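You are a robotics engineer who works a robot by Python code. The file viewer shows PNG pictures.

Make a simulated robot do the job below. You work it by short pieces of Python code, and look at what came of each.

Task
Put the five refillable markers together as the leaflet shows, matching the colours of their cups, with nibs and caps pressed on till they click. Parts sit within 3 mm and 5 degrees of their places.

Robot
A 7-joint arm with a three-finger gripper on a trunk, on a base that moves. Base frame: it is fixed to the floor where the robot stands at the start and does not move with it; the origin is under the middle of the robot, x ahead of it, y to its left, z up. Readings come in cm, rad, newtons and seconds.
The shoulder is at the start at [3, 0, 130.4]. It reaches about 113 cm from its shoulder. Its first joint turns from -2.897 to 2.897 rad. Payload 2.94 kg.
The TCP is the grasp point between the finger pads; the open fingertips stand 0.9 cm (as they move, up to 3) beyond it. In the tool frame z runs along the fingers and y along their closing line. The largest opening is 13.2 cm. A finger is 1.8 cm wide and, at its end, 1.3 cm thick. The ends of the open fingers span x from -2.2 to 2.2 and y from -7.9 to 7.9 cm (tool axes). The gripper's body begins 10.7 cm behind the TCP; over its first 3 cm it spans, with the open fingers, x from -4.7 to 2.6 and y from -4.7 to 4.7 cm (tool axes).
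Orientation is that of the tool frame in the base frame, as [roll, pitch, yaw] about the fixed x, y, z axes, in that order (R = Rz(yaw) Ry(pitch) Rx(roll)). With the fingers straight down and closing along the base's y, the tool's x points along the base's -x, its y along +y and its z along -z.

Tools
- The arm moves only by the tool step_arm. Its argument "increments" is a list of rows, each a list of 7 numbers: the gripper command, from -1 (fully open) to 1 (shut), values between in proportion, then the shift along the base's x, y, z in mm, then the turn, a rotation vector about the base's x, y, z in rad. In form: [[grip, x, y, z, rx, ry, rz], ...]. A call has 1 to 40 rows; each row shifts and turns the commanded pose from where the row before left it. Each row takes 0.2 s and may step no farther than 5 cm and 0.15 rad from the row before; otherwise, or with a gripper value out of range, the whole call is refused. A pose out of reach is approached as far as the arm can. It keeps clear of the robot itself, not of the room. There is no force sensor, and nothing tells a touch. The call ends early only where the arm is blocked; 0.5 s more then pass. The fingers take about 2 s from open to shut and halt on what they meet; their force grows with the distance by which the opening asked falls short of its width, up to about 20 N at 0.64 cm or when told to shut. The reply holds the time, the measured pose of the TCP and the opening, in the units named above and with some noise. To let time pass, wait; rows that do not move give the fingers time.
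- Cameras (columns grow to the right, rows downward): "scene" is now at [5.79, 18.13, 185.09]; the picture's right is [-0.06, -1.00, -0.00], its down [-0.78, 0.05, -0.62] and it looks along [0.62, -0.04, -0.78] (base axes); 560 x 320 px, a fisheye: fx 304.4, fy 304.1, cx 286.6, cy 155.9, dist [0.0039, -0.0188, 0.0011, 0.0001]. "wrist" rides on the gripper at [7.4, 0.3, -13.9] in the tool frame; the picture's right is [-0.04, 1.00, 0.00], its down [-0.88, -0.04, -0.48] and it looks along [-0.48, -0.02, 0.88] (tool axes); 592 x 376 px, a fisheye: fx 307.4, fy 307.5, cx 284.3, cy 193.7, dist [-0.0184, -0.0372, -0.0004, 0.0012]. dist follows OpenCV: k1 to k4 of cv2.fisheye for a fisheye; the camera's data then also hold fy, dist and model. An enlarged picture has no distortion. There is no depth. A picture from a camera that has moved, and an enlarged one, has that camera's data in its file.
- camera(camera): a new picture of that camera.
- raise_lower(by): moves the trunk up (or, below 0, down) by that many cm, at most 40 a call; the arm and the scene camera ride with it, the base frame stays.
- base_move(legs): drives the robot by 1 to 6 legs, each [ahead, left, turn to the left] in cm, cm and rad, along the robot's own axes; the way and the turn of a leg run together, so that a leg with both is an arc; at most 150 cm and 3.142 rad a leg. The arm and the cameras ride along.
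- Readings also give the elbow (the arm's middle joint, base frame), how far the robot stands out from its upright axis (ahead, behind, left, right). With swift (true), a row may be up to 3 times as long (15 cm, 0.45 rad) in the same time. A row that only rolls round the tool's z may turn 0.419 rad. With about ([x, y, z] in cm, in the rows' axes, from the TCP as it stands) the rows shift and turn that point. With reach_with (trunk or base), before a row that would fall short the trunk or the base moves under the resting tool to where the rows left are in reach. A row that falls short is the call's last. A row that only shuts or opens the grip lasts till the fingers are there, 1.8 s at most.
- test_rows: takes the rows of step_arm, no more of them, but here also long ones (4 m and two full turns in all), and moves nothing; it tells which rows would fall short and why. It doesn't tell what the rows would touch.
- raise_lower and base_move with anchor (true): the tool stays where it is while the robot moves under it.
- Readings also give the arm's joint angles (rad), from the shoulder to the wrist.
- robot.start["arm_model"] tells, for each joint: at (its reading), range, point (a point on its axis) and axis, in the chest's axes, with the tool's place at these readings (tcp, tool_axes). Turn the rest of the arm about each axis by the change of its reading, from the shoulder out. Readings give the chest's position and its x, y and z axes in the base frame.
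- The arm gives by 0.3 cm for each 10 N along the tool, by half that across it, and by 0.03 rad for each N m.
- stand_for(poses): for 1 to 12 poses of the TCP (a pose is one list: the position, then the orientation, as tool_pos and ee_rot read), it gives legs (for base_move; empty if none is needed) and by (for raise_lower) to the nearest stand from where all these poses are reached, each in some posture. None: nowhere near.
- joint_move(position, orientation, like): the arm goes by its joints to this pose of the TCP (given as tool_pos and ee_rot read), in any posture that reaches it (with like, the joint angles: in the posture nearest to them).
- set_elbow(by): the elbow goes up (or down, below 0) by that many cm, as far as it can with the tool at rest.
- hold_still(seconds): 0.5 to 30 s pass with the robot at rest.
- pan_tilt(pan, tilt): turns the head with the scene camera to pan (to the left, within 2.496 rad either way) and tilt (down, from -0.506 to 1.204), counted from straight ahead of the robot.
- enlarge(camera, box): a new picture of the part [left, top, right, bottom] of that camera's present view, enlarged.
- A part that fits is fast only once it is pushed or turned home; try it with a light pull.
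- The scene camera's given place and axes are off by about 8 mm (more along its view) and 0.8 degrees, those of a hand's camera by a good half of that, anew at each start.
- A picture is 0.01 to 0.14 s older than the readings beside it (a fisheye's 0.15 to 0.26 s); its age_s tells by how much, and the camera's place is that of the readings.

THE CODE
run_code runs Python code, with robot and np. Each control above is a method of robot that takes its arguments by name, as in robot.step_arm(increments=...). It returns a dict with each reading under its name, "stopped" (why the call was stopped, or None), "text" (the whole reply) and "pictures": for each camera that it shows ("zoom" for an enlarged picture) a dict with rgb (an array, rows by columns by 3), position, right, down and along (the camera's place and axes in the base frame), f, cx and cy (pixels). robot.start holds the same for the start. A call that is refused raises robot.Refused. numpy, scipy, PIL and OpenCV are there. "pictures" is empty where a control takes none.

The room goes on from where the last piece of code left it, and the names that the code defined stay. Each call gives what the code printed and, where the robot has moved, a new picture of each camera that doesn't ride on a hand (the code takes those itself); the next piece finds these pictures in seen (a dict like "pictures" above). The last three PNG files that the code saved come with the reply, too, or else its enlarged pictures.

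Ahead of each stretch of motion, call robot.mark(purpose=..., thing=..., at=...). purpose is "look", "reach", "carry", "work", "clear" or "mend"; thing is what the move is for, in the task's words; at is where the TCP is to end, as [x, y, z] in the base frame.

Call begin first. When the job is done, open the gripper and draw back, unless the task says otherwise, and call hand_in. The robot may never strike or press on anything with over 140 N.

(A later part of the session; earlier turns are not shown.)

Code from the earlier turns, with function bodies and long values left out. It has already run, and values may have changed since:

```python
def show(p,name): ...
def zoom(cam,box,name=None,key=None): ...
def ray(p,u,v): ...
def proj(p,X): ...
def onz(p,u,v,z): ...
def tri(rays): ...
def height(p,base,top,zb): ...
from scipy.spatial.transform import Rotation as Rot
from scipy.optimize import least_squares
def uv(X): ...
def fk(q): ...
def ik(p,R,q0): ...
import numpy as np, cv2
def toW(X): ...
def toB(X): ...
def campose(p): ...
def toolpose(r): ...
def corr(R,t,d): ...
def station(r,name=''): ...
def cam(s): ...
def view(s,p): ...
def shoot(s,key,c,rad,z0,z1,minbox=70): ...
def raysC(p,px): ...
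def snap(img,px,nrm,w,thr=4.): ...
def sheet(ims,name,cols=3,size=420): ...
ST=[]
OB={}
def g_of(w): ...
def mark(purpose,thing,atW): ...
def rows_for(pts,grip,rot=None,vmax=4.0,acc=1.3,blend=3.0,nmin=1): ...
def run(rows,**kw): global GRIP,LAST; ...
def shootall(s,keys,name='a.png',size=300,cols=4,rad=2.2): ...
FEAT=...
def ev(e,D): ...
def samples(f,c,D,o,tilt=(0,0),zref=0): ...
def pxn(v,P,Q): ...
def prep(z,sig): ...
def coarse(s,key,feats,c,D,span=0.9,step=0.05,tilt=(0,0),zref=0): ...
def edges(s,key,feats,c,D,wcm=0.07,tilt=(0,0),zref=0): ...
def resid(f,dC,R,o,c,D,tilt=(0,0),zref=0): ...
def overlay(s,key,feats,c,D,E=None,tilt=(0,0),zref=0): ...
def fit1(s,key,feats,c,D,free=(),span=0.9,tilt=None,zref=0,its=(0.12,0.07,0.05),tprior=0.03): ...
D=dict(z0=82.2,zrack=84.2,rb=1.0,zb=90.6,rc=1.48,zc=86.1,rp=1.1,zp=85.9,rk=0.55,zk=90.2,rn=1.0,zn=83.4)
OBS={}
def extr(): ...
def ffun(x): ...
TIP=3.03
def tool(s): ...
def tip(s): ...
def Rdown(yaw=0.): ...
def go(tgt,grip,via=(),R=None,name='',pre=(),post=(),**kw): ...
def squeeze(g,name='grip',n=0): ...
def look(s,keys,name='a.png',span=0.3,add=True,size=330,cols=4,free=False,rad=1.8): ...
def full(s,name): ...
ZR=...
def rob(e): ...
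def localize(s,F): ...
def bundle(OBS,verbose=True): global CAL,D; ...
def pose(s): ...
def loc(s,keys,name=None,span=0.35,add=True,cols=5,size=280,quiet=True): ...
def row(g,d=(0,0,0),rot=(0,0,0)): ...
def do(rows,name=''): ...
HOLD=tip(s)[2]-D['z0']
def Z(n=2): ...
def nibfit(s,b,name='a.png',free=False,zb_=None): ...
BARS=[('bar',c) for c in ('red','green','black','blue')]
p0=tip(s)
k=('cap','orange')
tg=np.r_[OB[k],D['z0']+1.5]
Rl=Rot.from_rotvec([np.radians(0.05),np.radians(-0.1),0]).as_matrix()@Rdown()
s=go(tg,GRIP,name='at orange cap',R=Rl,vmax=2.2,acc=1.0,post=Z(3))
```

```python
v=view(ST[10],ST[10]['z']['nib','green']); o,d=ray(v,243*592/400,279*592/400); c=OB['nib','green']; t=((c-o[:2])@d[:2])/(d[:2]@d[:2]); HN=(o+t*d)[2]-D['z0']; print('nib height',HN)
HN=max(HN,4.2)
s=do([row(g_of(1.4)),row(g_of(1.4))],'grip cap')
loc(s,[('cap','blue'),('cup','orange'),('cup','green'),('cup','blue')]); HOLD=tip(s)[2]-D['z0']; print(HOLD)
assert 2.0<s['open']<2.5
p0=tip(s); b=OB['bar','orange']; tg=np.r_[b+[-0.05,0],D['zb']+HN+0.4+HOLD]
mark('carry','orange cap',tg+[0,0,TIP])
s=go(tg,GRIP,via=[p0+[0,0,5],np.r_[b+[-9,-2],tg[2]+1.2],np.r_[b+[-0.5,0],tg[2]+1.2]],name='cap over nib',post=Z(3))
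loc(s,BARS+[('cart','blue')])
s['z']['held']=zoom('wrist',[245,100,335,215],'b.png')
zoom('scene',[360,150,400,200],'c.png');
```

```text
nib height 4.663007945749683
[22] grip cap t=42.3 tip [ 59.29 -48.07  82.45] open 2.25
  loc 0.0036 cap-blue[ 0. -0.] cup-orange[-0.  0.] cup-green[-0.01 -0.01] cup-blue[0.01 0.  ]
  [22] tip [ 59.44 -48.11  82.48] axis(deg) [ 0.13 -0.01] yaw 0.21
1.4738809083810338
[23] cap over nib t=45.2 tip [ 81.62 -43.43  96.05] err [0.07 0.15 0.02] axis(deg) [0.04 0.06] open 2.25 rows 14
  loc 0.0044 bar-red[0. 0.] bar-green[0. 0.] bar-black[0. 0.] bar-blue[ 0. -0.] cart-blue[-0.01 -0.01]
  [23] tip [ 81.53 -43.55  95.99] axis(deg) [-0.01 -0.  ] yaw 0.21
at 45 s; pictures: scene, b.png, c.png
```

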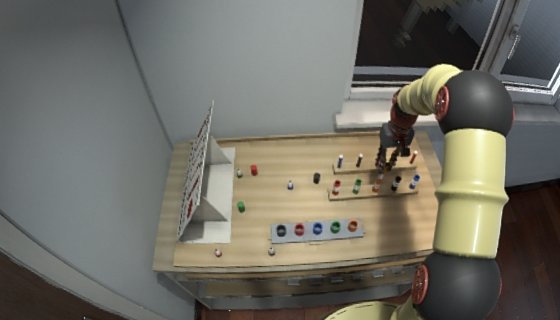

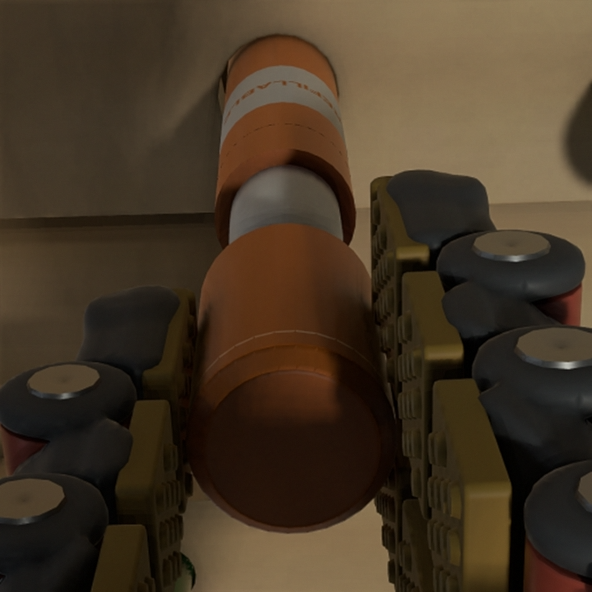

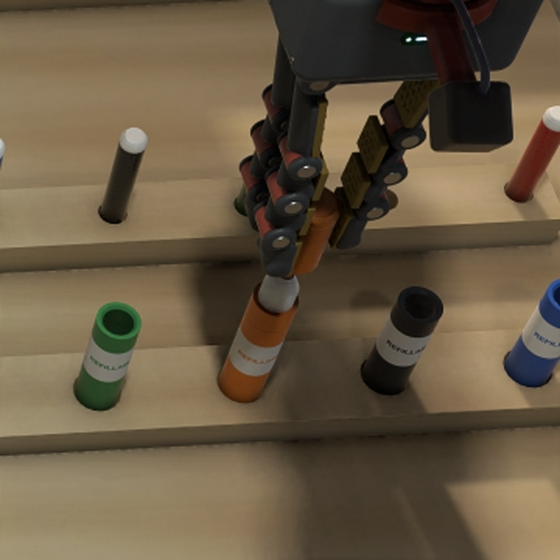

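```python
def capfit(s,b,name='a.png'):
    tp=tip(s); z=shoot(s,'hp',tp[:2],1.4,D['zb']-0.5,tp[2]+1.5,minbox=40)
    DD=dict(D,zlo=tp[2]-HOLD,zs=D['zb']+D['zn']-D['z0'])
    ft=[('circ','rp','zlo','near')]
    f=fit1(s,'hp',ft,tp[:2]+[0,0.03],DD,(),span=0.15)
    fb=[('circ','rn','zs','near'),('side','rb','zb-2.5','zs-0.2')]
    f3=fit1(s,'hp',fb,b,DD,(),span=0.2)
    print('cap',f['c'],'rel tip',f['c']-tp[:2],'zlo',round(DD['zlo'],2),'seat',round(DD['zs'],2),round(f['rms'],4),'| collar',f3['c'],round(f3['rms'],4),'| need',f3['c']-f['c'])
    if name: sheet([overlay(s,'hp',ft,f['c'],DD,f['E']),overlay(s,'hp',fb,f3['c'],DD,f3['E'])],name,2,500)
    return f3['c']-f['c'],DD['zlo']-DD['zs']
off,gap=capfit(ST[-1],OB['bar','orange'])
```

```text
cap [ 81.53 -43.52] rel tip [-0.    0.03] zlo 94.51 seat 90.88 0.0019 | collar [ 81.51 -43.52] 0.0037 | need [-0.02  0.01]
at 45 s; pictures: a.png
```

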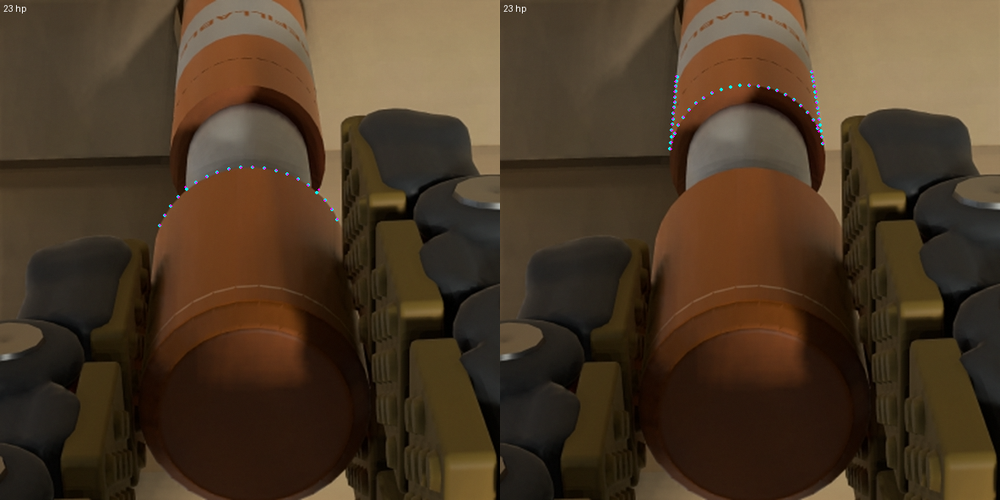

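```python
tp=tip(ST[-1]); mark('carry','orange cap',[*(tp[:2]+off),tp[2]-gap+TIP])
s=go(tp+np.r_[off,-(gap-0.7)],GRIP,name='cap on',vmax=1.0,acc=0.5,post=Z(3))
loc(s,BARS); off,gap=capfit(s,OB['bar','orange'])
```

```text
[24] cap on t=46.9 tip [ 81.59 -43.51  93.11] err [0.08 0.04 0.05] axis(deg) [-0.08  0.09] open 2.25 rows 8
  loc 0.0042 bar-red[0. 0.] bar-green[-0. -0.] bar-black[0. 0.] bar-blue[-0. -0.]
  [24] tip [ 81.51 -43.58  93.1 ] axis(deg) [-0.13 -0.01] yaw 0.23
cap [ 81.5  -43.55] rel tip [-0.01  0.03] zlo 91.63 seat 90.88 0.0013 | collar [ 81.52 -43.53] 0.0055 | need [0.02 0.02]
at 47 s; pictures: scene, a.png
```

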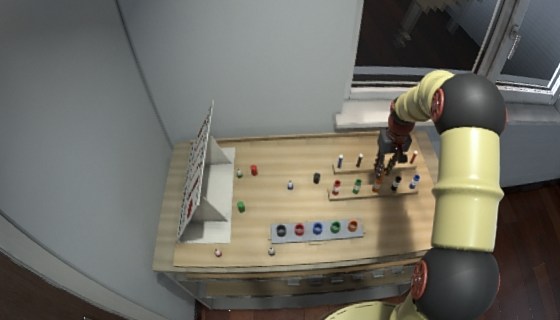

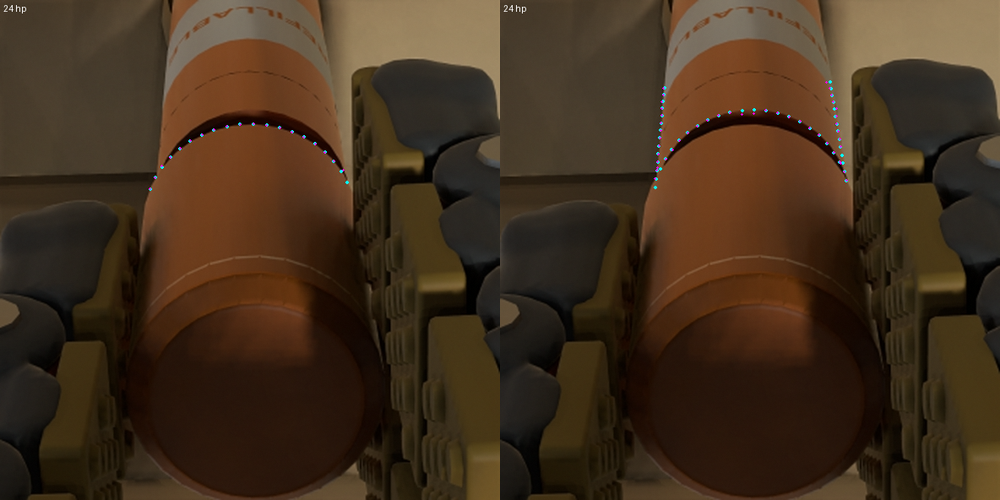

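```python
tp=tip(ST[-1]); mark('work','orange cap',[*(tp[:2]+off),tp[2]-gap+TIP])
n=5; dz=(gap+0.75)/n
s=do([row(GRIP,(off[0],off[1],-dz))]+[row(GRIP,(0,0,-dz))]*(n-1)+Z(3),'cap press')
loc(s,BARS); off,gap=capfit(s,OB['bar','orange']); print(gap)
```

```text
[25] cap press t=48.6 tip [ 81.78 -43.38  92.41] open 2.25
  loc 0.0039 bar-red[-0. -0.] bar-green[0. 0.] bar-black[-0.  0.] bar-blue[ 0. -0.]
  [25] tip [ 81.67 -43.5   92.36] axis(deg) [ 0.04 -0.16] yaw 0.24
cap [ 81.66 -43.48] rel tip [-0.01  0.02] zlo 90.89 seat 90.88 0.0024 | collar [ 81.57 -43.49] 0.0108 | need [-0.09 -0.01]
0.005382823884886534
at 49 s; pictures: scene, a.png
```

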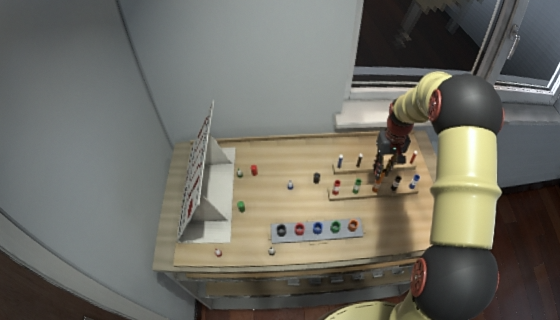

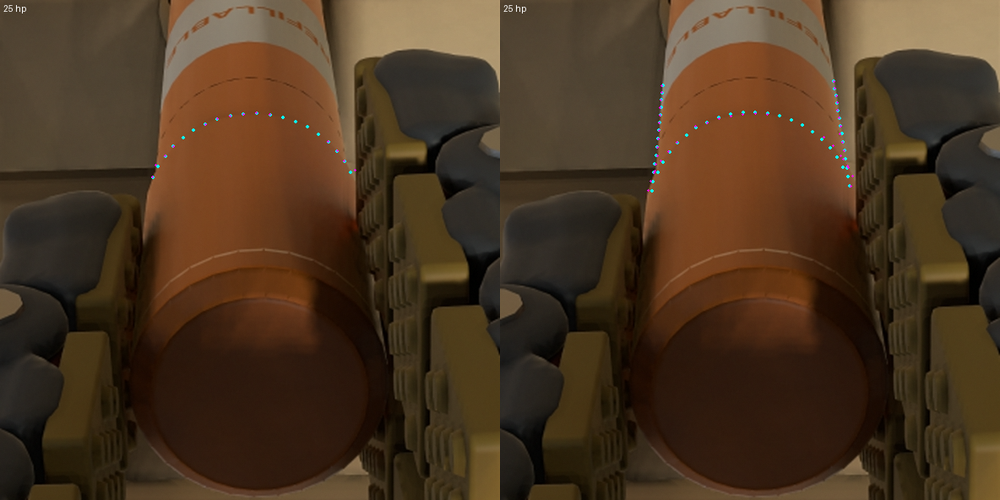

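```python
tp=tip(ST[-1]); HM=tp[2]-D['z0']; print('marker hangs',HM)
mark('work','orange cap',tp+[0,0,TIP+0.8])
s=do([row(GRIP,(0,0,0.5)),row(GRIP,(0,0,0.55)),row(GRIP,(0,0,0.5))]+Z(3),'cap pull')
loc(s,BARS); s['z']['held']=zoom('wrist',[245,100,335,215],'b.png')
```

```text
marker hangs 11.351855827995522
[26] cap pull t=49.9 tip [ 81.51 -43.33  93.1 ] open 2.25
  loc 0.0037 bar-red[-0. -0.] bar-green[-0. -0.] bar-black[0. 0.] bar-blue[-0. -0.]
  [26] tip [ 81.51 -43.52  93.09] axis(deg) [-0.02 -0.01] yaw 0.2
at 50 s; pictures: scene, b.png
```

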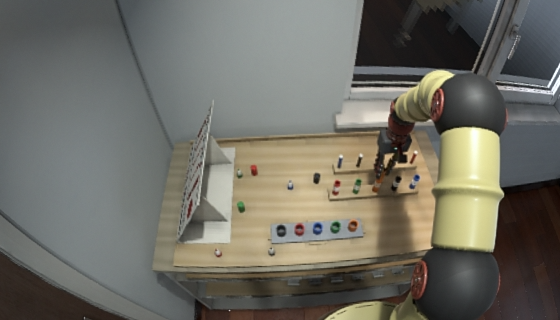

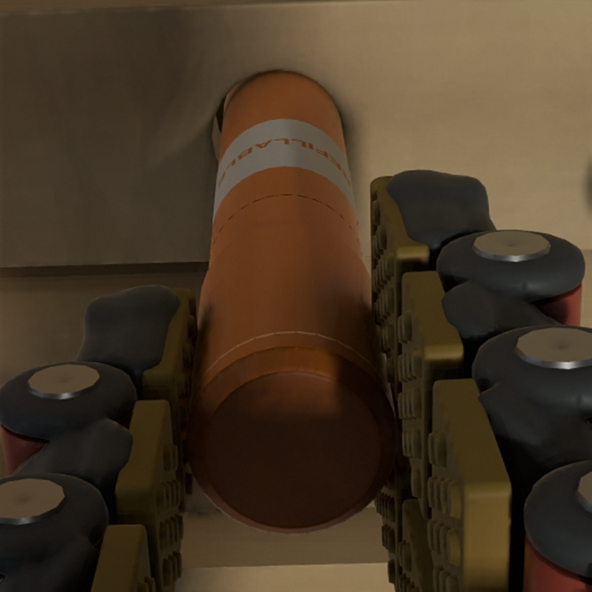

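```python
p0=tip(ST[-1]); c=OB['cup','orange']; tg=np.r_[c,D['zc']+0.7+HM]
mark('carry','orange marker',tg+[0,0,TIP])
s=go(tg,GRIP,via=[p0+[0,0,5],np.r_[c+[1.2,-1],tg[2]+1]],name='marker over cup',post=Z(3),blend=2.5,vmax=3.5)
loc(s,[('cup','green'),('cup','blue'),('cup','red'),('cup','black'),('bar','black'),('bar','blue'),('bar','red')],'c.png',cols=4)
def markfit(s,c,name='a.png'):
    tp=tip(s); z=shoot(s,'hm',tp[:2],1.9,D['zc']-1,tp[2]-1,minbox=40)
    DD=dict(D,zlo=tp[2]-HM,zj=tp[2]-HOLD)
    ft=[('circ','rb','zlo+0.15','near'),('side','rb','zlo+0.3','zlo+6'),('circ','rp','zj','near')]
    f=fit1(s,'hm',ft,tp[:2]+[0,0.03],DD,(),span=0.15,tilt=(0,0),zref=DD['zlo'])
    fb=[('circ','rc','zc',np.linspace(-1.7,1.7,26))]
    f3=fit1(s,'hm',fb,c,DD,(),span=0.2)
    print('foot',f['c'],'rel tip',f['c']-tp[:2],'tilt deg',np.degrees(f['tilt']),'zlo',round(DD['zlo'],2),round(f['rms'],4),'| cup',f3['c'],f3['c']-c,round(f3['rms'],4),'| need',f3['c']-f['c'])
    if name: sheet([overlay(s,'hm',ft,f['c'],DD,f['E'],f['tilt'],DD['zlo']),overlay(s,'hm',fb,f3['c'],DD,f3['E'])],name,2,500)
    return f3['c']-f['c'],f3['c']
off,cc=markfit(s,c)
zoom('scene',[330,185,385,250],'b.png');
```

```text
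[27] marker over cup t=53.1 tip [ 67.75 -32.49  97.67] err [0.02 0.01 0.19] axis(deg) [-0.05  0.  ] open 2.25 rows 12
  loc 0.0076 cup-green[-0.01 -0.01] cup-blue[-0. -0.] cup-red[0.05 0.03] cup-black![0.06 0.03] bar-black[ 0. -0.] bar-blue![0.01 0.  ] bar-red[0.03 0.01]
  [27] tip [ 67.78 -32.48  97.54] axis(deg) [-0.12 -0.07] yaw 0.29
foot [ 67.69 -32.46] rel tip [-0.09  0.02] tilt deg [0.4  0.07] zlo 86.18 0.0039 | cup [ 67.72 -32.5 ] [-0.  0.] 0.0023 | need [ 0.03 -0.04]
at 53 s; pictures: scene, c.png, a.png, b.png
```

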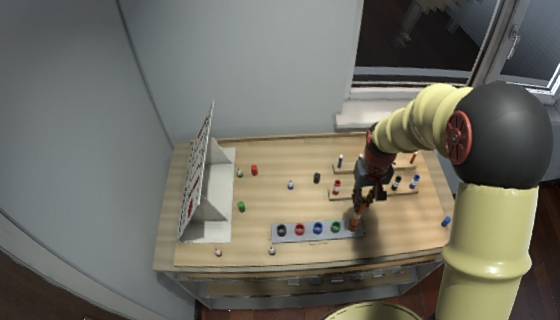

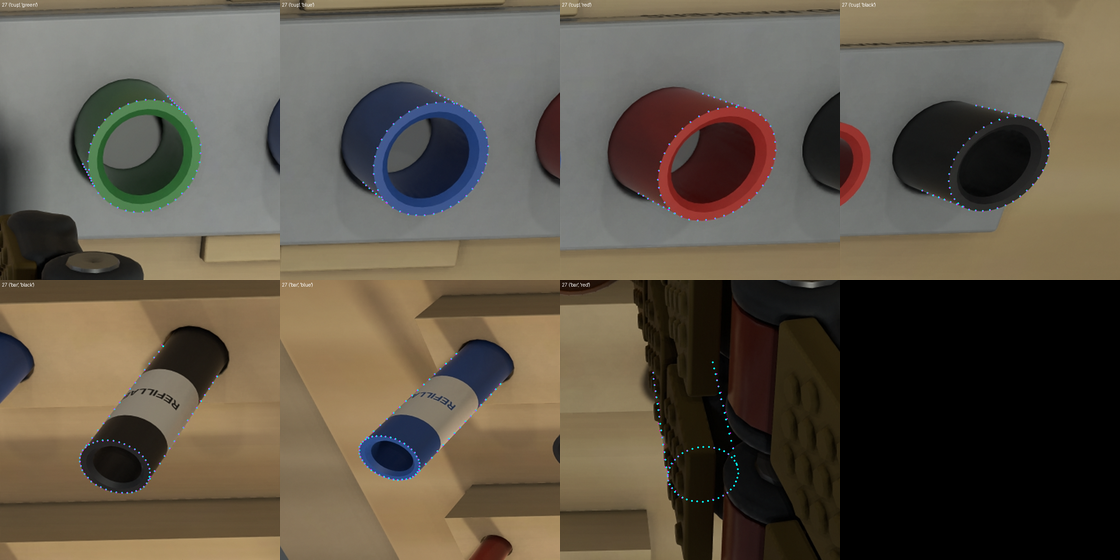

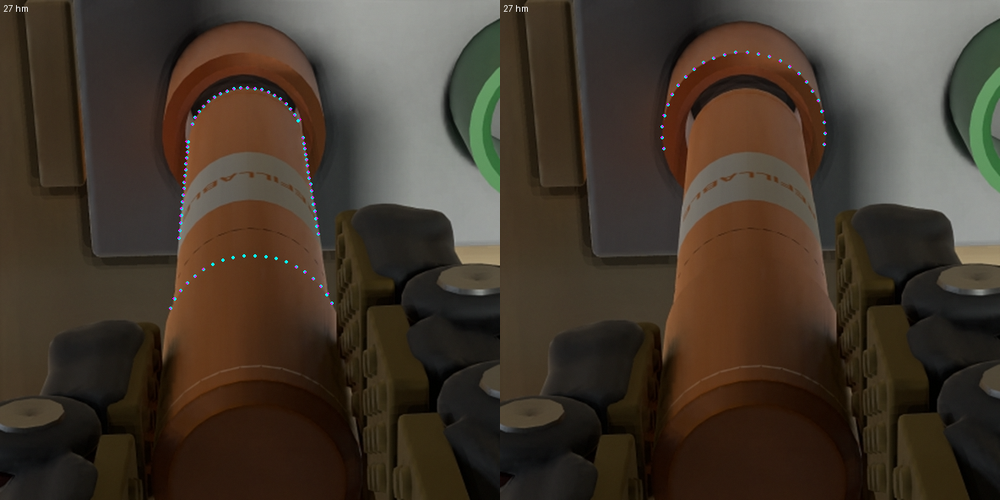

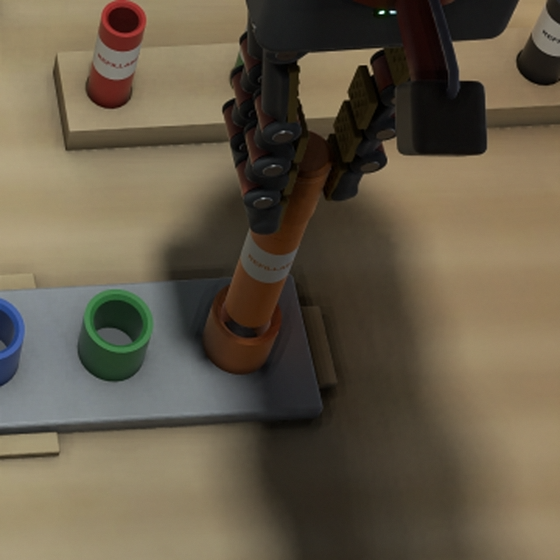

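```python
OBS.pop((27,('bar','red')),None)
s=ST[-1]
for k in [('cup','red'),('cup','black')]:
    OBS[27,k]=fit1(s,k,FEAT['cup'],OB[k],D,(),span=0.2); OB[k]=OBS[27,k]['c']
zs=[]
for i,k in [(27,('cup','blue')),(27,('cup','red')),(20,('cup','green')),(20,('cup','blue')),(21,('cup','green'))]:
    f=fit1(ST[i],k,FEAT['cup']+[('circ','rc','zf','near')],OB[k],dict(D,zf=82.2),('zf',),span=0,its=(0.3,0.12,0.06)); zs.append(f['D']['zf'])
print(np.array(zs)); ZF=float(np.median(zs))
assert 81.8<ZF<82.6
tp=tip(s); tg=np.r_[tp[:2]+off,ZF+HM+0.25]
mark('carry','orange marker',tg+[0,0,TIP-0.25])
s=go(tg,GRIP,name='marker in',vmax=1.2,acc=0.5,post=Z(3))
loc(s,[('cup','green'),('cup','blue'),('cup','red'),('cup','black')],add=False)
s['z']['held']=zoom('wrist',[245,90,335,215],'b.png')
```

```text
[82.23 82.24 82.25 82.24 82.25]
[28] marker in t=55.0 tip [ 67.85 -32.4   93.96] err [0.04 0.12 0.11] axis(deg) [ 0.   -0.04] open 2.25 rows 9
  loc 0.0037 cup-green[-0. -0.] cup-blue[0. 0.] cup-red[0.   0.01] cup-black[-0.   -0.01]
  [28] tip [ 67.85 -32.54  93.9 ] axis(deg) [-0.05 -0.2 ] yaw 0.3
at 55 s; pictures: scene, b.png
```

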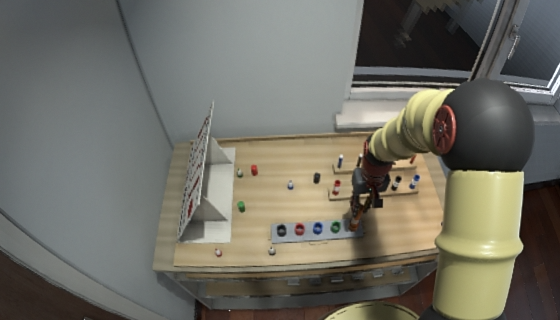

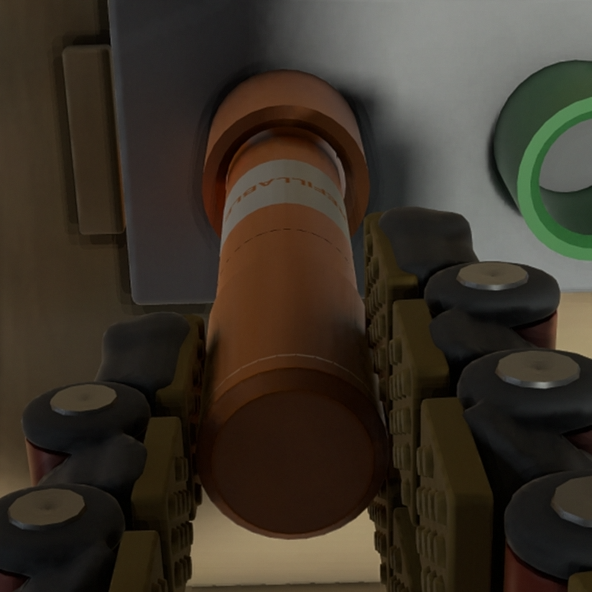

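```python
lib8=r'''
HULL=np.float32([[232,148],[300,124],[350,124],[370,142],[404,190],[446,298],[492,325],[492,376],[85,376],[85,325],[158,322],[184,222],[212,166]])
def visible(s,k):
    c=OB[k]; r=dict(cup=1.6,bar=1.1,cart=.7,nib=1.1,cap=1.2,hole=1.15,chole=.75)[k[0]]
    P=np.array([[c[0]+r*np.cos(a),c[1]+r*np.sin(a),z] for a in np.linspace(0,6.28,9) for z in np.linspace(*ZR[k[0]],3)])
    px=proj(view(s,s['full']),P)
    if (px[:,0]<25).any() or (px[:,0]>567).any() or (px[:,1]<12).any() or (px[:,1]>322).any(): return False
    if np.hypot(px[:,0]-284,px[:,1]-194).max()>275: return False
    return all(cv2.pointPolygonTest(HULL,(float(x),float(y)),False)<0 for x,y in px)
def auto(s,extra=(),skip=(),name=None,nmax=6,add=True):
    tp=tip(s); ks=[k for k in sorted(LIVE,key=lambda k:np.linalg.norm(OB[k]-tp[:2])) if k not in skip and k not in extra and visible(s,k)][:nmax]
    return loc(s,list(extra)+ks,name,add=add,cols=4)
def level():
    R,_=tool(ST[-1]); return Rdown() if np.degrees(np.linalg.norm(Rot.from_matrix(Rdown()@R.T).as_rotvec()[:2]))>0.45 else None
'''
exec(lib8)
LIVE={k for k in OB if k[1]!='orange' and any(kk==k for i,kk in OBS)}; print(set(OB)-LIVE)
bundle(OBS); D['zkt']=D['zk']+0.73; ZF=D['z0']+1.23
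tp=tip(ST[-1]); dz=tp[2]-HM-ZF+0.08; print(dz)
s=do([row(GRIP,(-0.08,0.02,-dz/2)),row(GRIP,(0,0,-dz/2)),row(GRIP)],'marker down')
mark('clear','orange marker',tip(s)+[0,0,TIP+4])
s=do([row(g_of(3.4))],'release marker'); auto(s,add=False)
s['z']['held']=zoom('wrist',[245,90,335,215],'a.png')
p0=tip(s); k=('cart','green'); tg=np.r_[OB[k],D['zkt']-1.5]
mark('reach','green cartridge',tg+[0,0,TIP])
s=go(tg,GRIP,via=[p0+[0,0,6],tg+[-1,0.6,7.5],tg+[0,0,3]],name='at green cart',post=Z(3),blend=3,acc=1.1)
auto(s,[k],name='c.png'); print(OB[k]-tip(s)[:2])
z=zoom('wrist',[235,120,345,230],'b.png')
```

```text
{('cart', 'orange'), ('nib', 'orange'), ('nib', 'black'), ('bar', 'orange'), ('cap', 'orange'), ('nib', 'red'), ('cap', 'red'), ('cup', 'orange')}
CAL [-0.3426 -0.1064 -0.6371 -0.0004 -0.0016 -0.0003]
{'z0': 80.979, 'rb': 1.096, 'zb': 89.471, 'rc': 1.592, 'zc': 85.397, 'rp': 1.171, 'zp': 84.984, 'rk': 0.679, 'zk': 89.452, 'rn': 1.095, 'zn': 82.372, 'rk2': 0.687, 'rkt': 0.48, 'zkt': 90.207}
23 [-0.0562 -0.0618  0.0084  0.0011 -0.0009 -0.0003]
24 [ 0.0095 -0.0442 -0.0442  0.0008 -0.0017 -0.0001]
25 [-0.07   -0.0625 -0.0114  0.0021 -0.0002 -0.0012]
26 [-0.09   -0.0165  0.0023 -0.0019 -0.0026  0.0003]
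27 [ 0.0584 -0.0296  0.0888  0.0003  0.001  -0.001 ]
worst [((4, ('cart', 'orange')), 0.015), ((3, ('cart', 'orange')), 0.013), ((0, ('cart', 'red')), 0.009), ((0, ('cart', 'orange')), 0.009)]
0.42116489328594925
[29] marker down t=55.7 tip [ 67.74 -32.46  93.73] open 2.25
[30] release marker t=56.7 tip [ 67.62 -32.41  93.36] open 3.42
  loc 0.0056 cup-blue[-0.    0.01] cup-red[ 0. -0.] bar-black[-0.  0.] cup-black[ 0.01 -0.02] bar-blue[ 0. -0.] cap-green[-0.01  0.01]
  [30] tip [ 67.72 -32.48  93.39] axis(deg) [-0.11 -0.01] yaw 0.18
[31] at green cart t=60.8 tip [ 92.58 -46.81  88.77] err [-0.   -0.17  0.09] axis(deg) [-0.13  0.08] open 3.42 rows 17
  loc 0.0061 cart-green[-0.01  0.  ] cart-black[-0. -0.] cart-red[0. 0.] cart-blue[0.   0.01]
  [31] tip [ 92.59 -46.7   88.75] axis(deg) [-0.23  0.11] yaw 0.18
[-0.01  0.05]
at 61 s; pictures: scene, a.png, c.png, b.png
```

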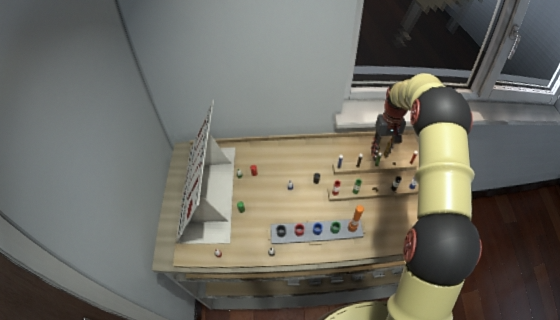

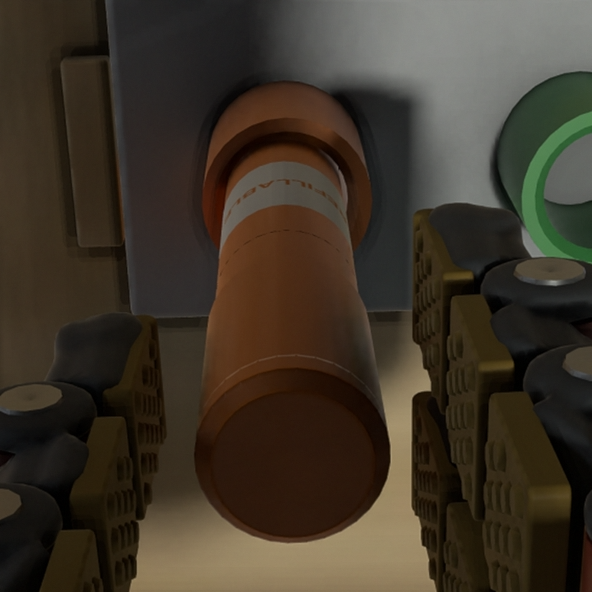

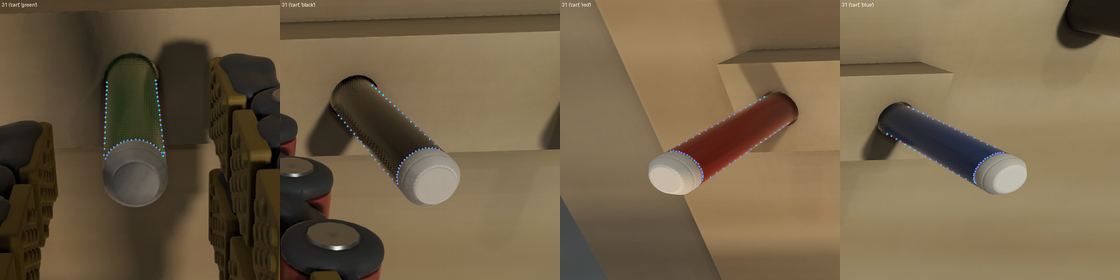

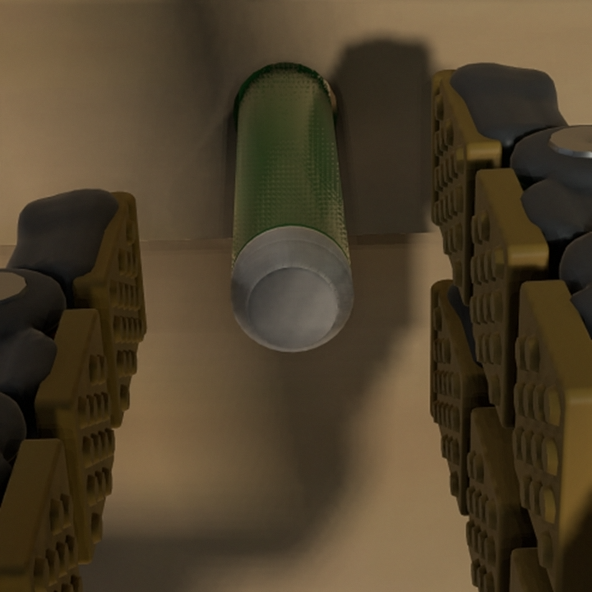

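```python
lib9=r'''
def grip(k,w,lo_,hi_,name):
    global HOLD
    s=ST[-1]; e=OB[k]-tip(s)[:2]-[0,0.03]; g=g_of(w)
    assert np.linalg.norm(e)<0.45,e
    rows=[row(g,(e[0],e[1],0)),row(g),row(g),row(g),row(g)] if np.linalg.norm(e)>0.08 else [row(g),row(g)]
    z_before=tip(s)[2]; s=do(rows,name); LIVE.discard(k); auto(s)
    HOLD=(tip(s)[2]+z_before)/2-D['z0']; print('HOLD',round(HOLD,2),round(tip(s)[2]-z_before,2)); assert lo_<s['open']<hi_,s['open']
    return s
def cartfit(s,b,name='a.png'):
    tp=tip(s); z=shoot(s,'hc',tp[:2],1.3,D['zb'],tp[2]+1.5,minbox=40)
    DD=dict(D,zw=tp[2]-HOLD+D['zk']-D['z0'],zbot=tp[2]-HOLD+0.14)
    ft=[('side','rk','zbot+0.3','zw-3.5'),('circ','rk2','zw','near'),('circ','rk','zbot','near')]
    f=fit1(s,'hc',ft,tp[:2],DD,(),span=0.15,tilt=(0,0),zref=DD['zbot'])
    fb=[('circ','rb','zb',np.linspace(-1.9,1.9,26))]
    f3=fit1(s,'hc',fb,b,D,(),span=0.15)
    print('end',f['c'],'rel tip',f['c']-tp[:2],'tilt',np.degrees(f['tilt']),round(f['rms'],4),'| barrel',f3['c'],f3['c']-b,round(f3['rms'],4),'| need',f3['c']-f['c'])
    if name: sheet([overlay(s,'hc',ft,f['c'],DD,f['E'],f['tilt'],DD['zbot']),overlay(s,'hc',fb,f3['c'],D,f3['E'])],name,2,450)
    return f3['c']-f['c']
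def cart_carry(c):
    s=grip(('cart',c),0.7,1.1,1.45,'grip cart')
    p0=tip(s); b=OB['bar',c]; tg=np.r_[b+[0,-0.04],D['zb']+HOLD+0.9]; dn=(p0[:2]-b)/np.linalg.norm(p0[:2]-b)
    mark('carry',c+' cartridge',tg+[0,0,TIP])
    s=go(tg,GRIP,via=[p0+[0,0,10.6],np.r_[b+1.5*dn,tg[2]+1.0]],name='cart over barrel',post=Z(3),blend=2.0 if np.linalg.norm(p0[:2]-b)>20 else 4,R=level())
    auto(s); return cartfit(s,b)
def cart_insert(c,off):
    assert np.linalg.norm(off)<0.4
    tp=tip(ST[-1]); b=OB['bar',c]; mark('carry',c+' cartridge',[*b,D['zb']+0.25+TIP])
    dz=tp[2]-D['zb']-0.27; st=np.array([0.25,0.4,0.5,0.7,1.0,1.4,1.5,1.4,0.9,0.4]); st[4:]*=(dz-st[:4].sum())/st[4:].sum()
    e2=b+[0,-0.04]-(tp[:2]+off)
    rows=[row(GRIP,(off[0],off[1],-st[0]))]+[row(GRIP,(0,0,-x)) for x in st[1:4]]+[row(GRIP,(e2[0]/6,e2[1]/6,-x)) for x in st[4:]]+Z(2)
    s=do(rows,'cart in'); auto(s,add=False); a=zoom('wrist',[250,115,340,205])
    assert abs(tip(s)[2]-D['zb']-0.27)<0.25
    mark('clear',c+' cartridge',tip(s)+[0,0,TIP+3])
    s=do([row(g_of(3.6))],'release cart'); auto(s,add=False); s['z']['seat']=zoom('wrist',[250,115,340,205])
    f=fit1(s,'seat',[('circ','rb','zb',np.linspace(-2,2,26))],b,D,(),span=0.3); print('barrel',f['c'],f['c']-b,f['rms'])
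    sheet([a['rgb'],overlay(s,'seat',[('circ','rkt','zb+1.13','all'),('circ','rb','zb','all')],f['c'],D)],'a.png',2,450)
    LIVE.discard(('bar',c)); return f['c']
'''
exec(lib9)
off=cart_carry('green')
```

```text
[32] grip cart t=62.5 tip [ 92.56 -46.6   88.84] open 1.23
  loc 0.0044 cart-black[-0.  0.] cart-blue[ 0. -0.] cart-red[ 0. -0.]
  [32] tip [ 92.57 -46.65  88.77] axis(deg) [-0.25  0.14] yaw 0.16
HOLD 7.78 0.02
[33] cart over barrel t=65.7 tip [ 81.76 -36.05  98.  ] err [ 0.07  0.03 -0.15] axis(deg) [-0.07 -0.19] open 1.23 rows 12
  loc 0.0044 bar-black[0. 0.] cap-black[-0.   -0.01] bar-blue[-0.    0.01] nib-blue[-0.    0.01] cart-red[-0.  0.] nib-green![ 0.02 -0.27]
  [33] tip [ 81.71 -35.92  98.14] axis(deg) [-0.12 -0.12] yaw 0.17
end [ 81.79 -35.94] rel tip [ 0.09 -0.02] tilt [-0.5   0.47] 0.0085 | barrel [ 81.7  -36.05] [ 0.   -0.01] 0.0014 | need [-0.1  -0.11]
at 66 s; pictures: scene, a.png
```

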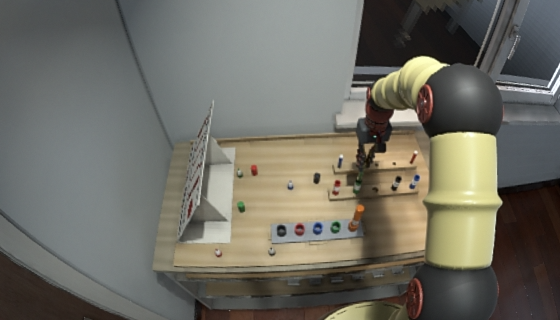

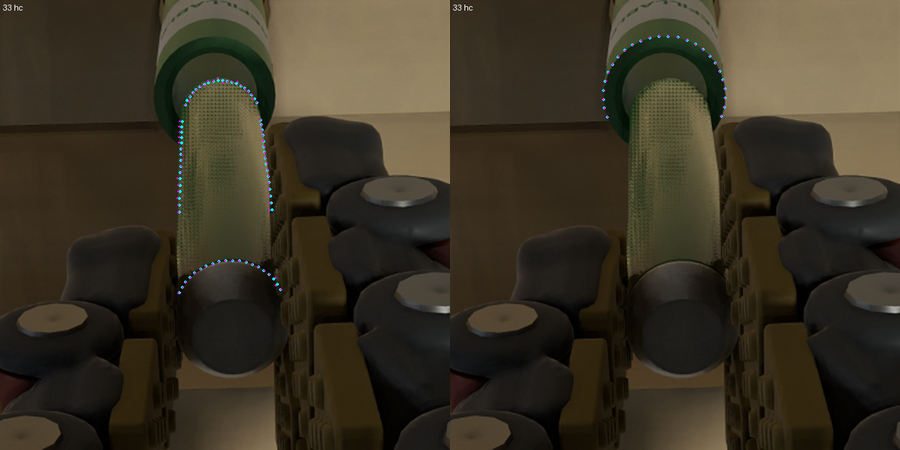

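```python
BC=cart_insert('green',off)
zs1=zoom('scene',[340,60,450,200],'b.png'); zs2=zoom('scene',[160,90,290,265],'c.png'); SREF=ST[-1]
```

```text
[34] cart in t=68.2 tip [ 81.77 -36.28  89.65] open 1.23
  loc 0.0069 bar-black[-0.    0.01] cap-black[-0.   -0.01] nib-blue[-0.01  0.01] cart-red[ 0.02 -0.03]
  [34] tip [ 81.73 -36.24  89.68] axis(deg) [-0.25 -0.01] yaw 0.18
[35] release cart t=69.4 tip [ 81.75 -36.22  89.7 ] open 3.56
  loc 0.0064 bar-black[-0.    0.01] cap-black[-0.   -0.01] nib-blue[-0.01  0.01] cart-red[ 0.03 -0.04]
  [35] tip [ 81.76 -36.2   89.76] axis(deg) [-0.25 -0.04] yaw 0.18
barrel [ 81.76 -36.15] [ 0.06 -0.11] 0.0012960702682218838
at 69 s; pictures: scene, a.png, b.png, c.png
```

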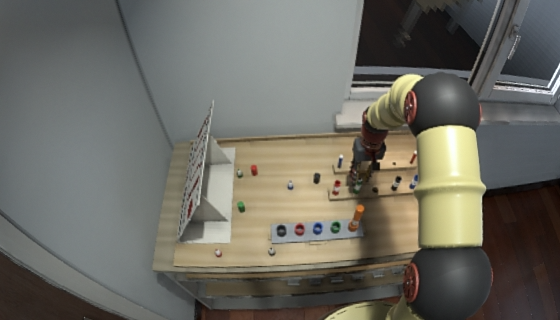

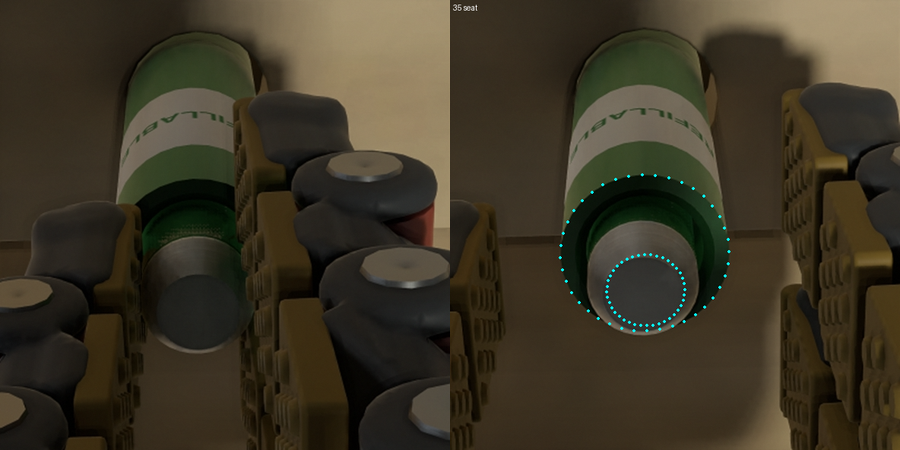

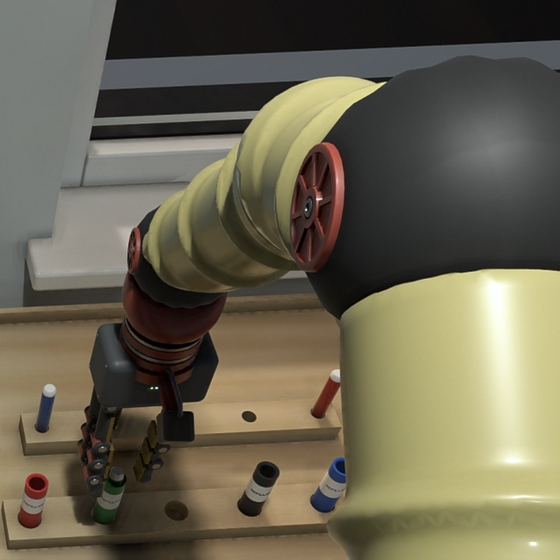

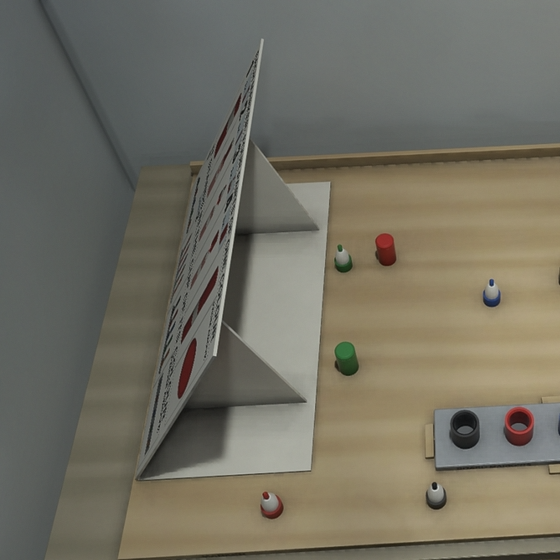

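```python
def sview(p,d):
    R,t=corr(*campose(p),d); q=dict(p); q.update(position=t,right=R[:,0],down=R[:,1],along=R[:,2]); return q
PT=[(zs2,('cap','green'),D['zp']+.1,(345,350)),(zs2,('cup','black'),D['zc'],(464,422)),(zs2,('cup','red'),D['zc'],(520,420)),(zs2,('nib','blue'),D['z0']+4.6,(492,280)),(zs2,('nib','green'),D['z0']+4.6,(340,246)),
 (zs1,('bar','red'),D['zb'],(36,482)),(zs1,('bar','black'),D['zb'],(267,469)),(zs1,('cart','blue'),D['zkt'],(49,388)),(zs1,('cart','red'),D['zkt'],(334,374))]
fun=lambda d: np.concatenate([proj(sview(p,d),np.r_[OB[k],z])-w for p,k,z,w in PT]+[d/np.r_[.8,.8,1.2,.015,.015,.015]])
so=least_squares(fun,np.zeros(6),x_scale='jac'); SD=so.x; print(SD,so.fun)
v2=sview(zs2,SD); v1=sview(zs1,SD); z0=D['z0']
for n,w in dict(base_near=(137,479),plate_near=(311,470),plate_far=(330,182),g_near=(307,402),g_far=(318,230)).items(): print(n,onz(v2,*w,z0+.2))
def onu(v,a,b,u_): o,d=ray(v,a,b); return o+d*(u_-o[0])/d[0]
un=onz(v2,137,479,z0+.2)[0]; uf=onz(v2,330,182,z0+.2)[0]
print('top near',onu(v2,216,355,un),'top far',onu(v2,263,40,uf),'gusset tops',onu(v2,224,322,onz(v2,307,402,z0+.2)[0]),onu(v2,254,142,onz(v2,318,230,z0+.2)[0]))
for n,w,z in [('nib red',(265,493),4.6),('nib black',(435,484),4.6),('cap red',(385,240),4.1)]: print(n,onz(v2,*w,z0+z))
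tp=tip(SREF); print(tp)
for n,w in dict(body_l=(92,368),body_r=(218,368),ring_l=(124,345),ring_r=(199,350),red_l=(123,303),red_r=(224,310),j6_l=(128,250),).items(): print(n,onu(v1,*w,tp[0])-tp)
print(OB['nib','green'],OB['nib','red'],OB['nib','black'],OB['cap','red'])
```

```text
[-0.6   0.56 -1.15  0.01 -0.01  0.01] [ 0.11  0.03  1.22  0.52 -0.31 -0.77 -0.62 -0.36 -0.46 -0.29  0.38  0.45 -1.61  0.84 -0.38  0.27  1.55 -0.82 -0.75  0.7  -0.96  0.53 -0.48  0.75]
base_near [65.88 28.2  81.18]
plate_near [65.53  9.   81.18]
plate_far [107.77   8.55  81.18]
g_near [73.86  9.9  81.18]
g_far [99.3   9.83 81.18]
top near [ 65.88  13.33 106.75] top far [107.77  12.7  107.31] gusset tops [73.86 15.23 99.57] [99.3  14.72 98.92]
nib red [61.49 12.86 85.58]
nib black [61.18 -4.87 85.58]
cap red [93.96  0.42 85.08]
[ 81.76 -36.2   89.76]
body_l [-0.    4.97 16.73]
body_r [ 0.   -6.1  15.71]
ring_l [ 0.    2.74 19.48]
ring_r [ 0.   -3.84 18.26]
red_l [ 0.    3.77 24.59]
red_r [-0.   -4.71 23.08]
j6_l [ 0.    4.46 30.38]
[93.11  6.14] [61.84 12.15] [61.5  -5.14] [93.51  0.34]
at 69 s; pictures: none, as the robot has not moved
```

```python
OB['nib','red']=np.array([61.49,12.86]);OB['nib','black']=np.array([61.18,-4.87]);OB['cap','red']=np.array([93.96,0.42])
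p0=tip(ST[-1]); k=('nib','green'); tg=np.r_[OB[k],D['z0']+5.6]
mark('reach','green nib',tg+[0,0,TIP])
s=go(tg,g_of(3.4),via=[p0+[0,0,4],np.r_[84,-24,93],np.r_[OB[k]+[-0.5,-4],88.2]],name='over green nib',post=Z(0)+[row(g_of(3.4))]*3,acc=1.0)
auto(s,[k],name='a.png'); look(s,[('cap','red')],None,span=0.6)
full(s,'b.png'); zoom('scene',[180,80,300,200],'c.png');
```

```text
[36] over green nib t=73.9 tip [93.04  6.05 86.48] err [-0.07 -0.08 -0.1 ] axis(deg) [-0.35 -0.12] open 3.35 rows 19
  loc 0.0019 nib-green[-0. -0.] nib-blue[-0.  0.]
  [36] tip [93.03  6.08 86.47] axis(deg) [-0.39 -0.09] yaw 0.13
('cap', 'red') [93.81  0.49] d [-0.15  0.07] rms 0.0035 67
at 74 s; pictures: scene, a.png, b.png, c.png
```

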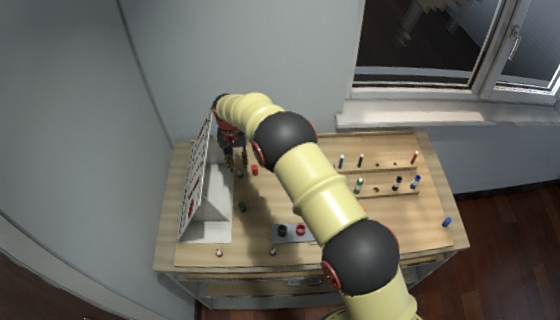

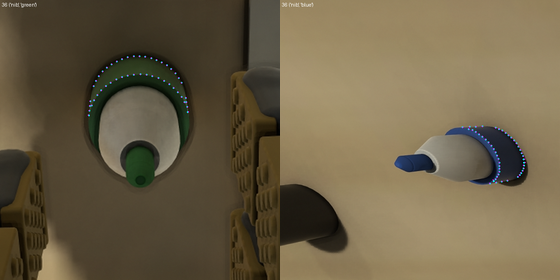

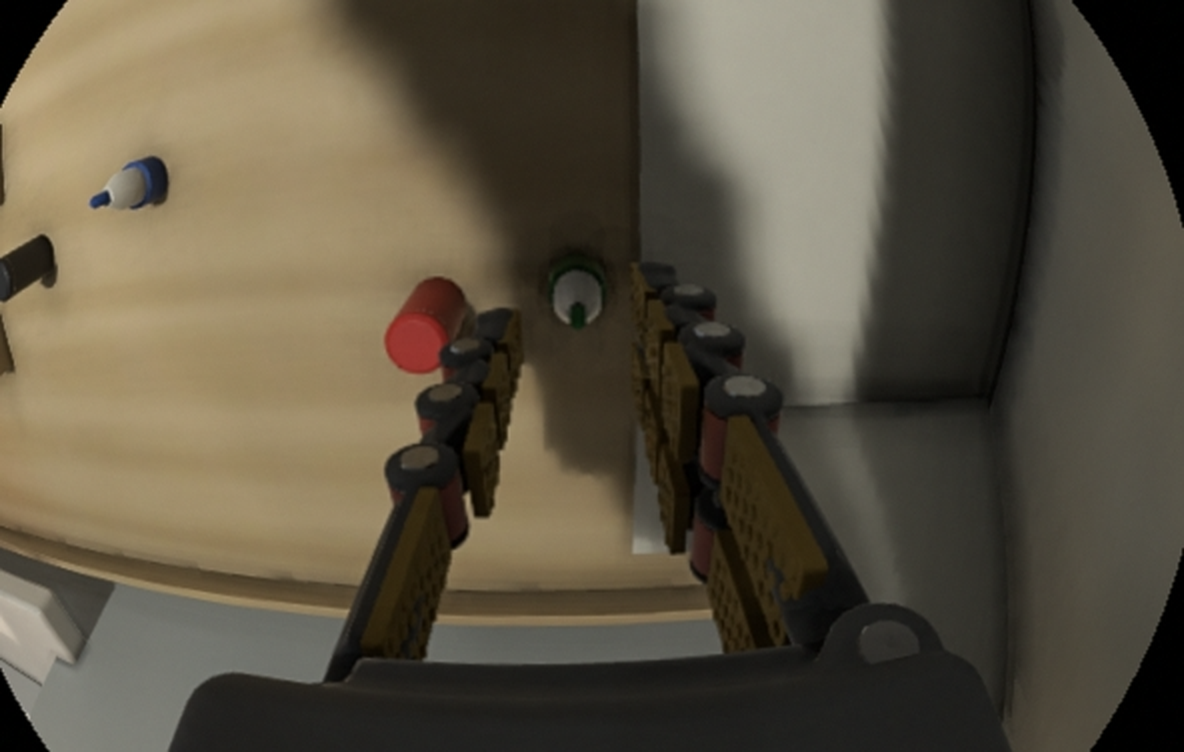

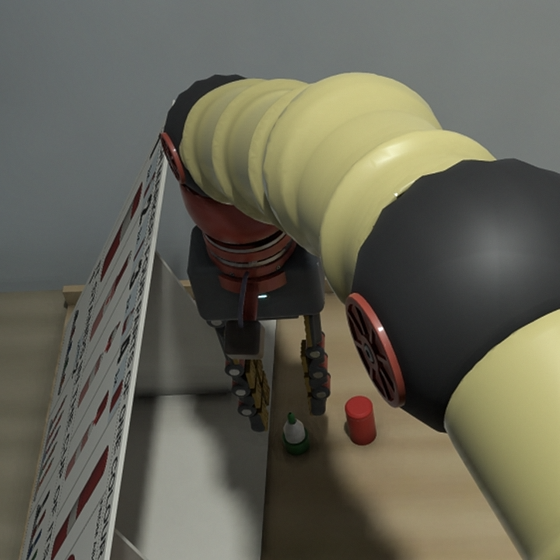

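```python
OB['cap','red']=OBS[36,('cap','red')]['c']; LIVE.add(('cap','red'))
k=('nib','green'); tg=np.r_[OB[k]+[0,-0.03],D['z0']+0.45]
mark('reach','green nib',tg+[0,0,TIP])
g=g_of(3.0)
Rl=Rot.from_rotvec([0,np.radians(0.12),0]).as_matrix()@Rdown()
s=go(tg,g,name='at green nib',vmax=1.8,acc=0.8,post=[row(g)]*3,R=Rl)
auto(s,[k]); print(OB[k]-tip(s)[:2],tip(s)[2]-D['z0'])
z=zoom('wrist',[235,120,345,230],'b.png')
```

```text
[37] at green nib t=75.6 tip [93.15  6.01 81.47] err [ 0.04 -0.09  0.04] axis(deg) [ 0.04 -0.3 ] open 2.97 rows 8
  loc 0.0019 nib-green[ 0. -0.]
  [37] tip [93.1   6.05 81.45] axis(deg) [-0.03 -0.26] yaw 0.06
[0.01 0.09] 0.4722062099785944
at 76 s; pictures: scene, b.png
```

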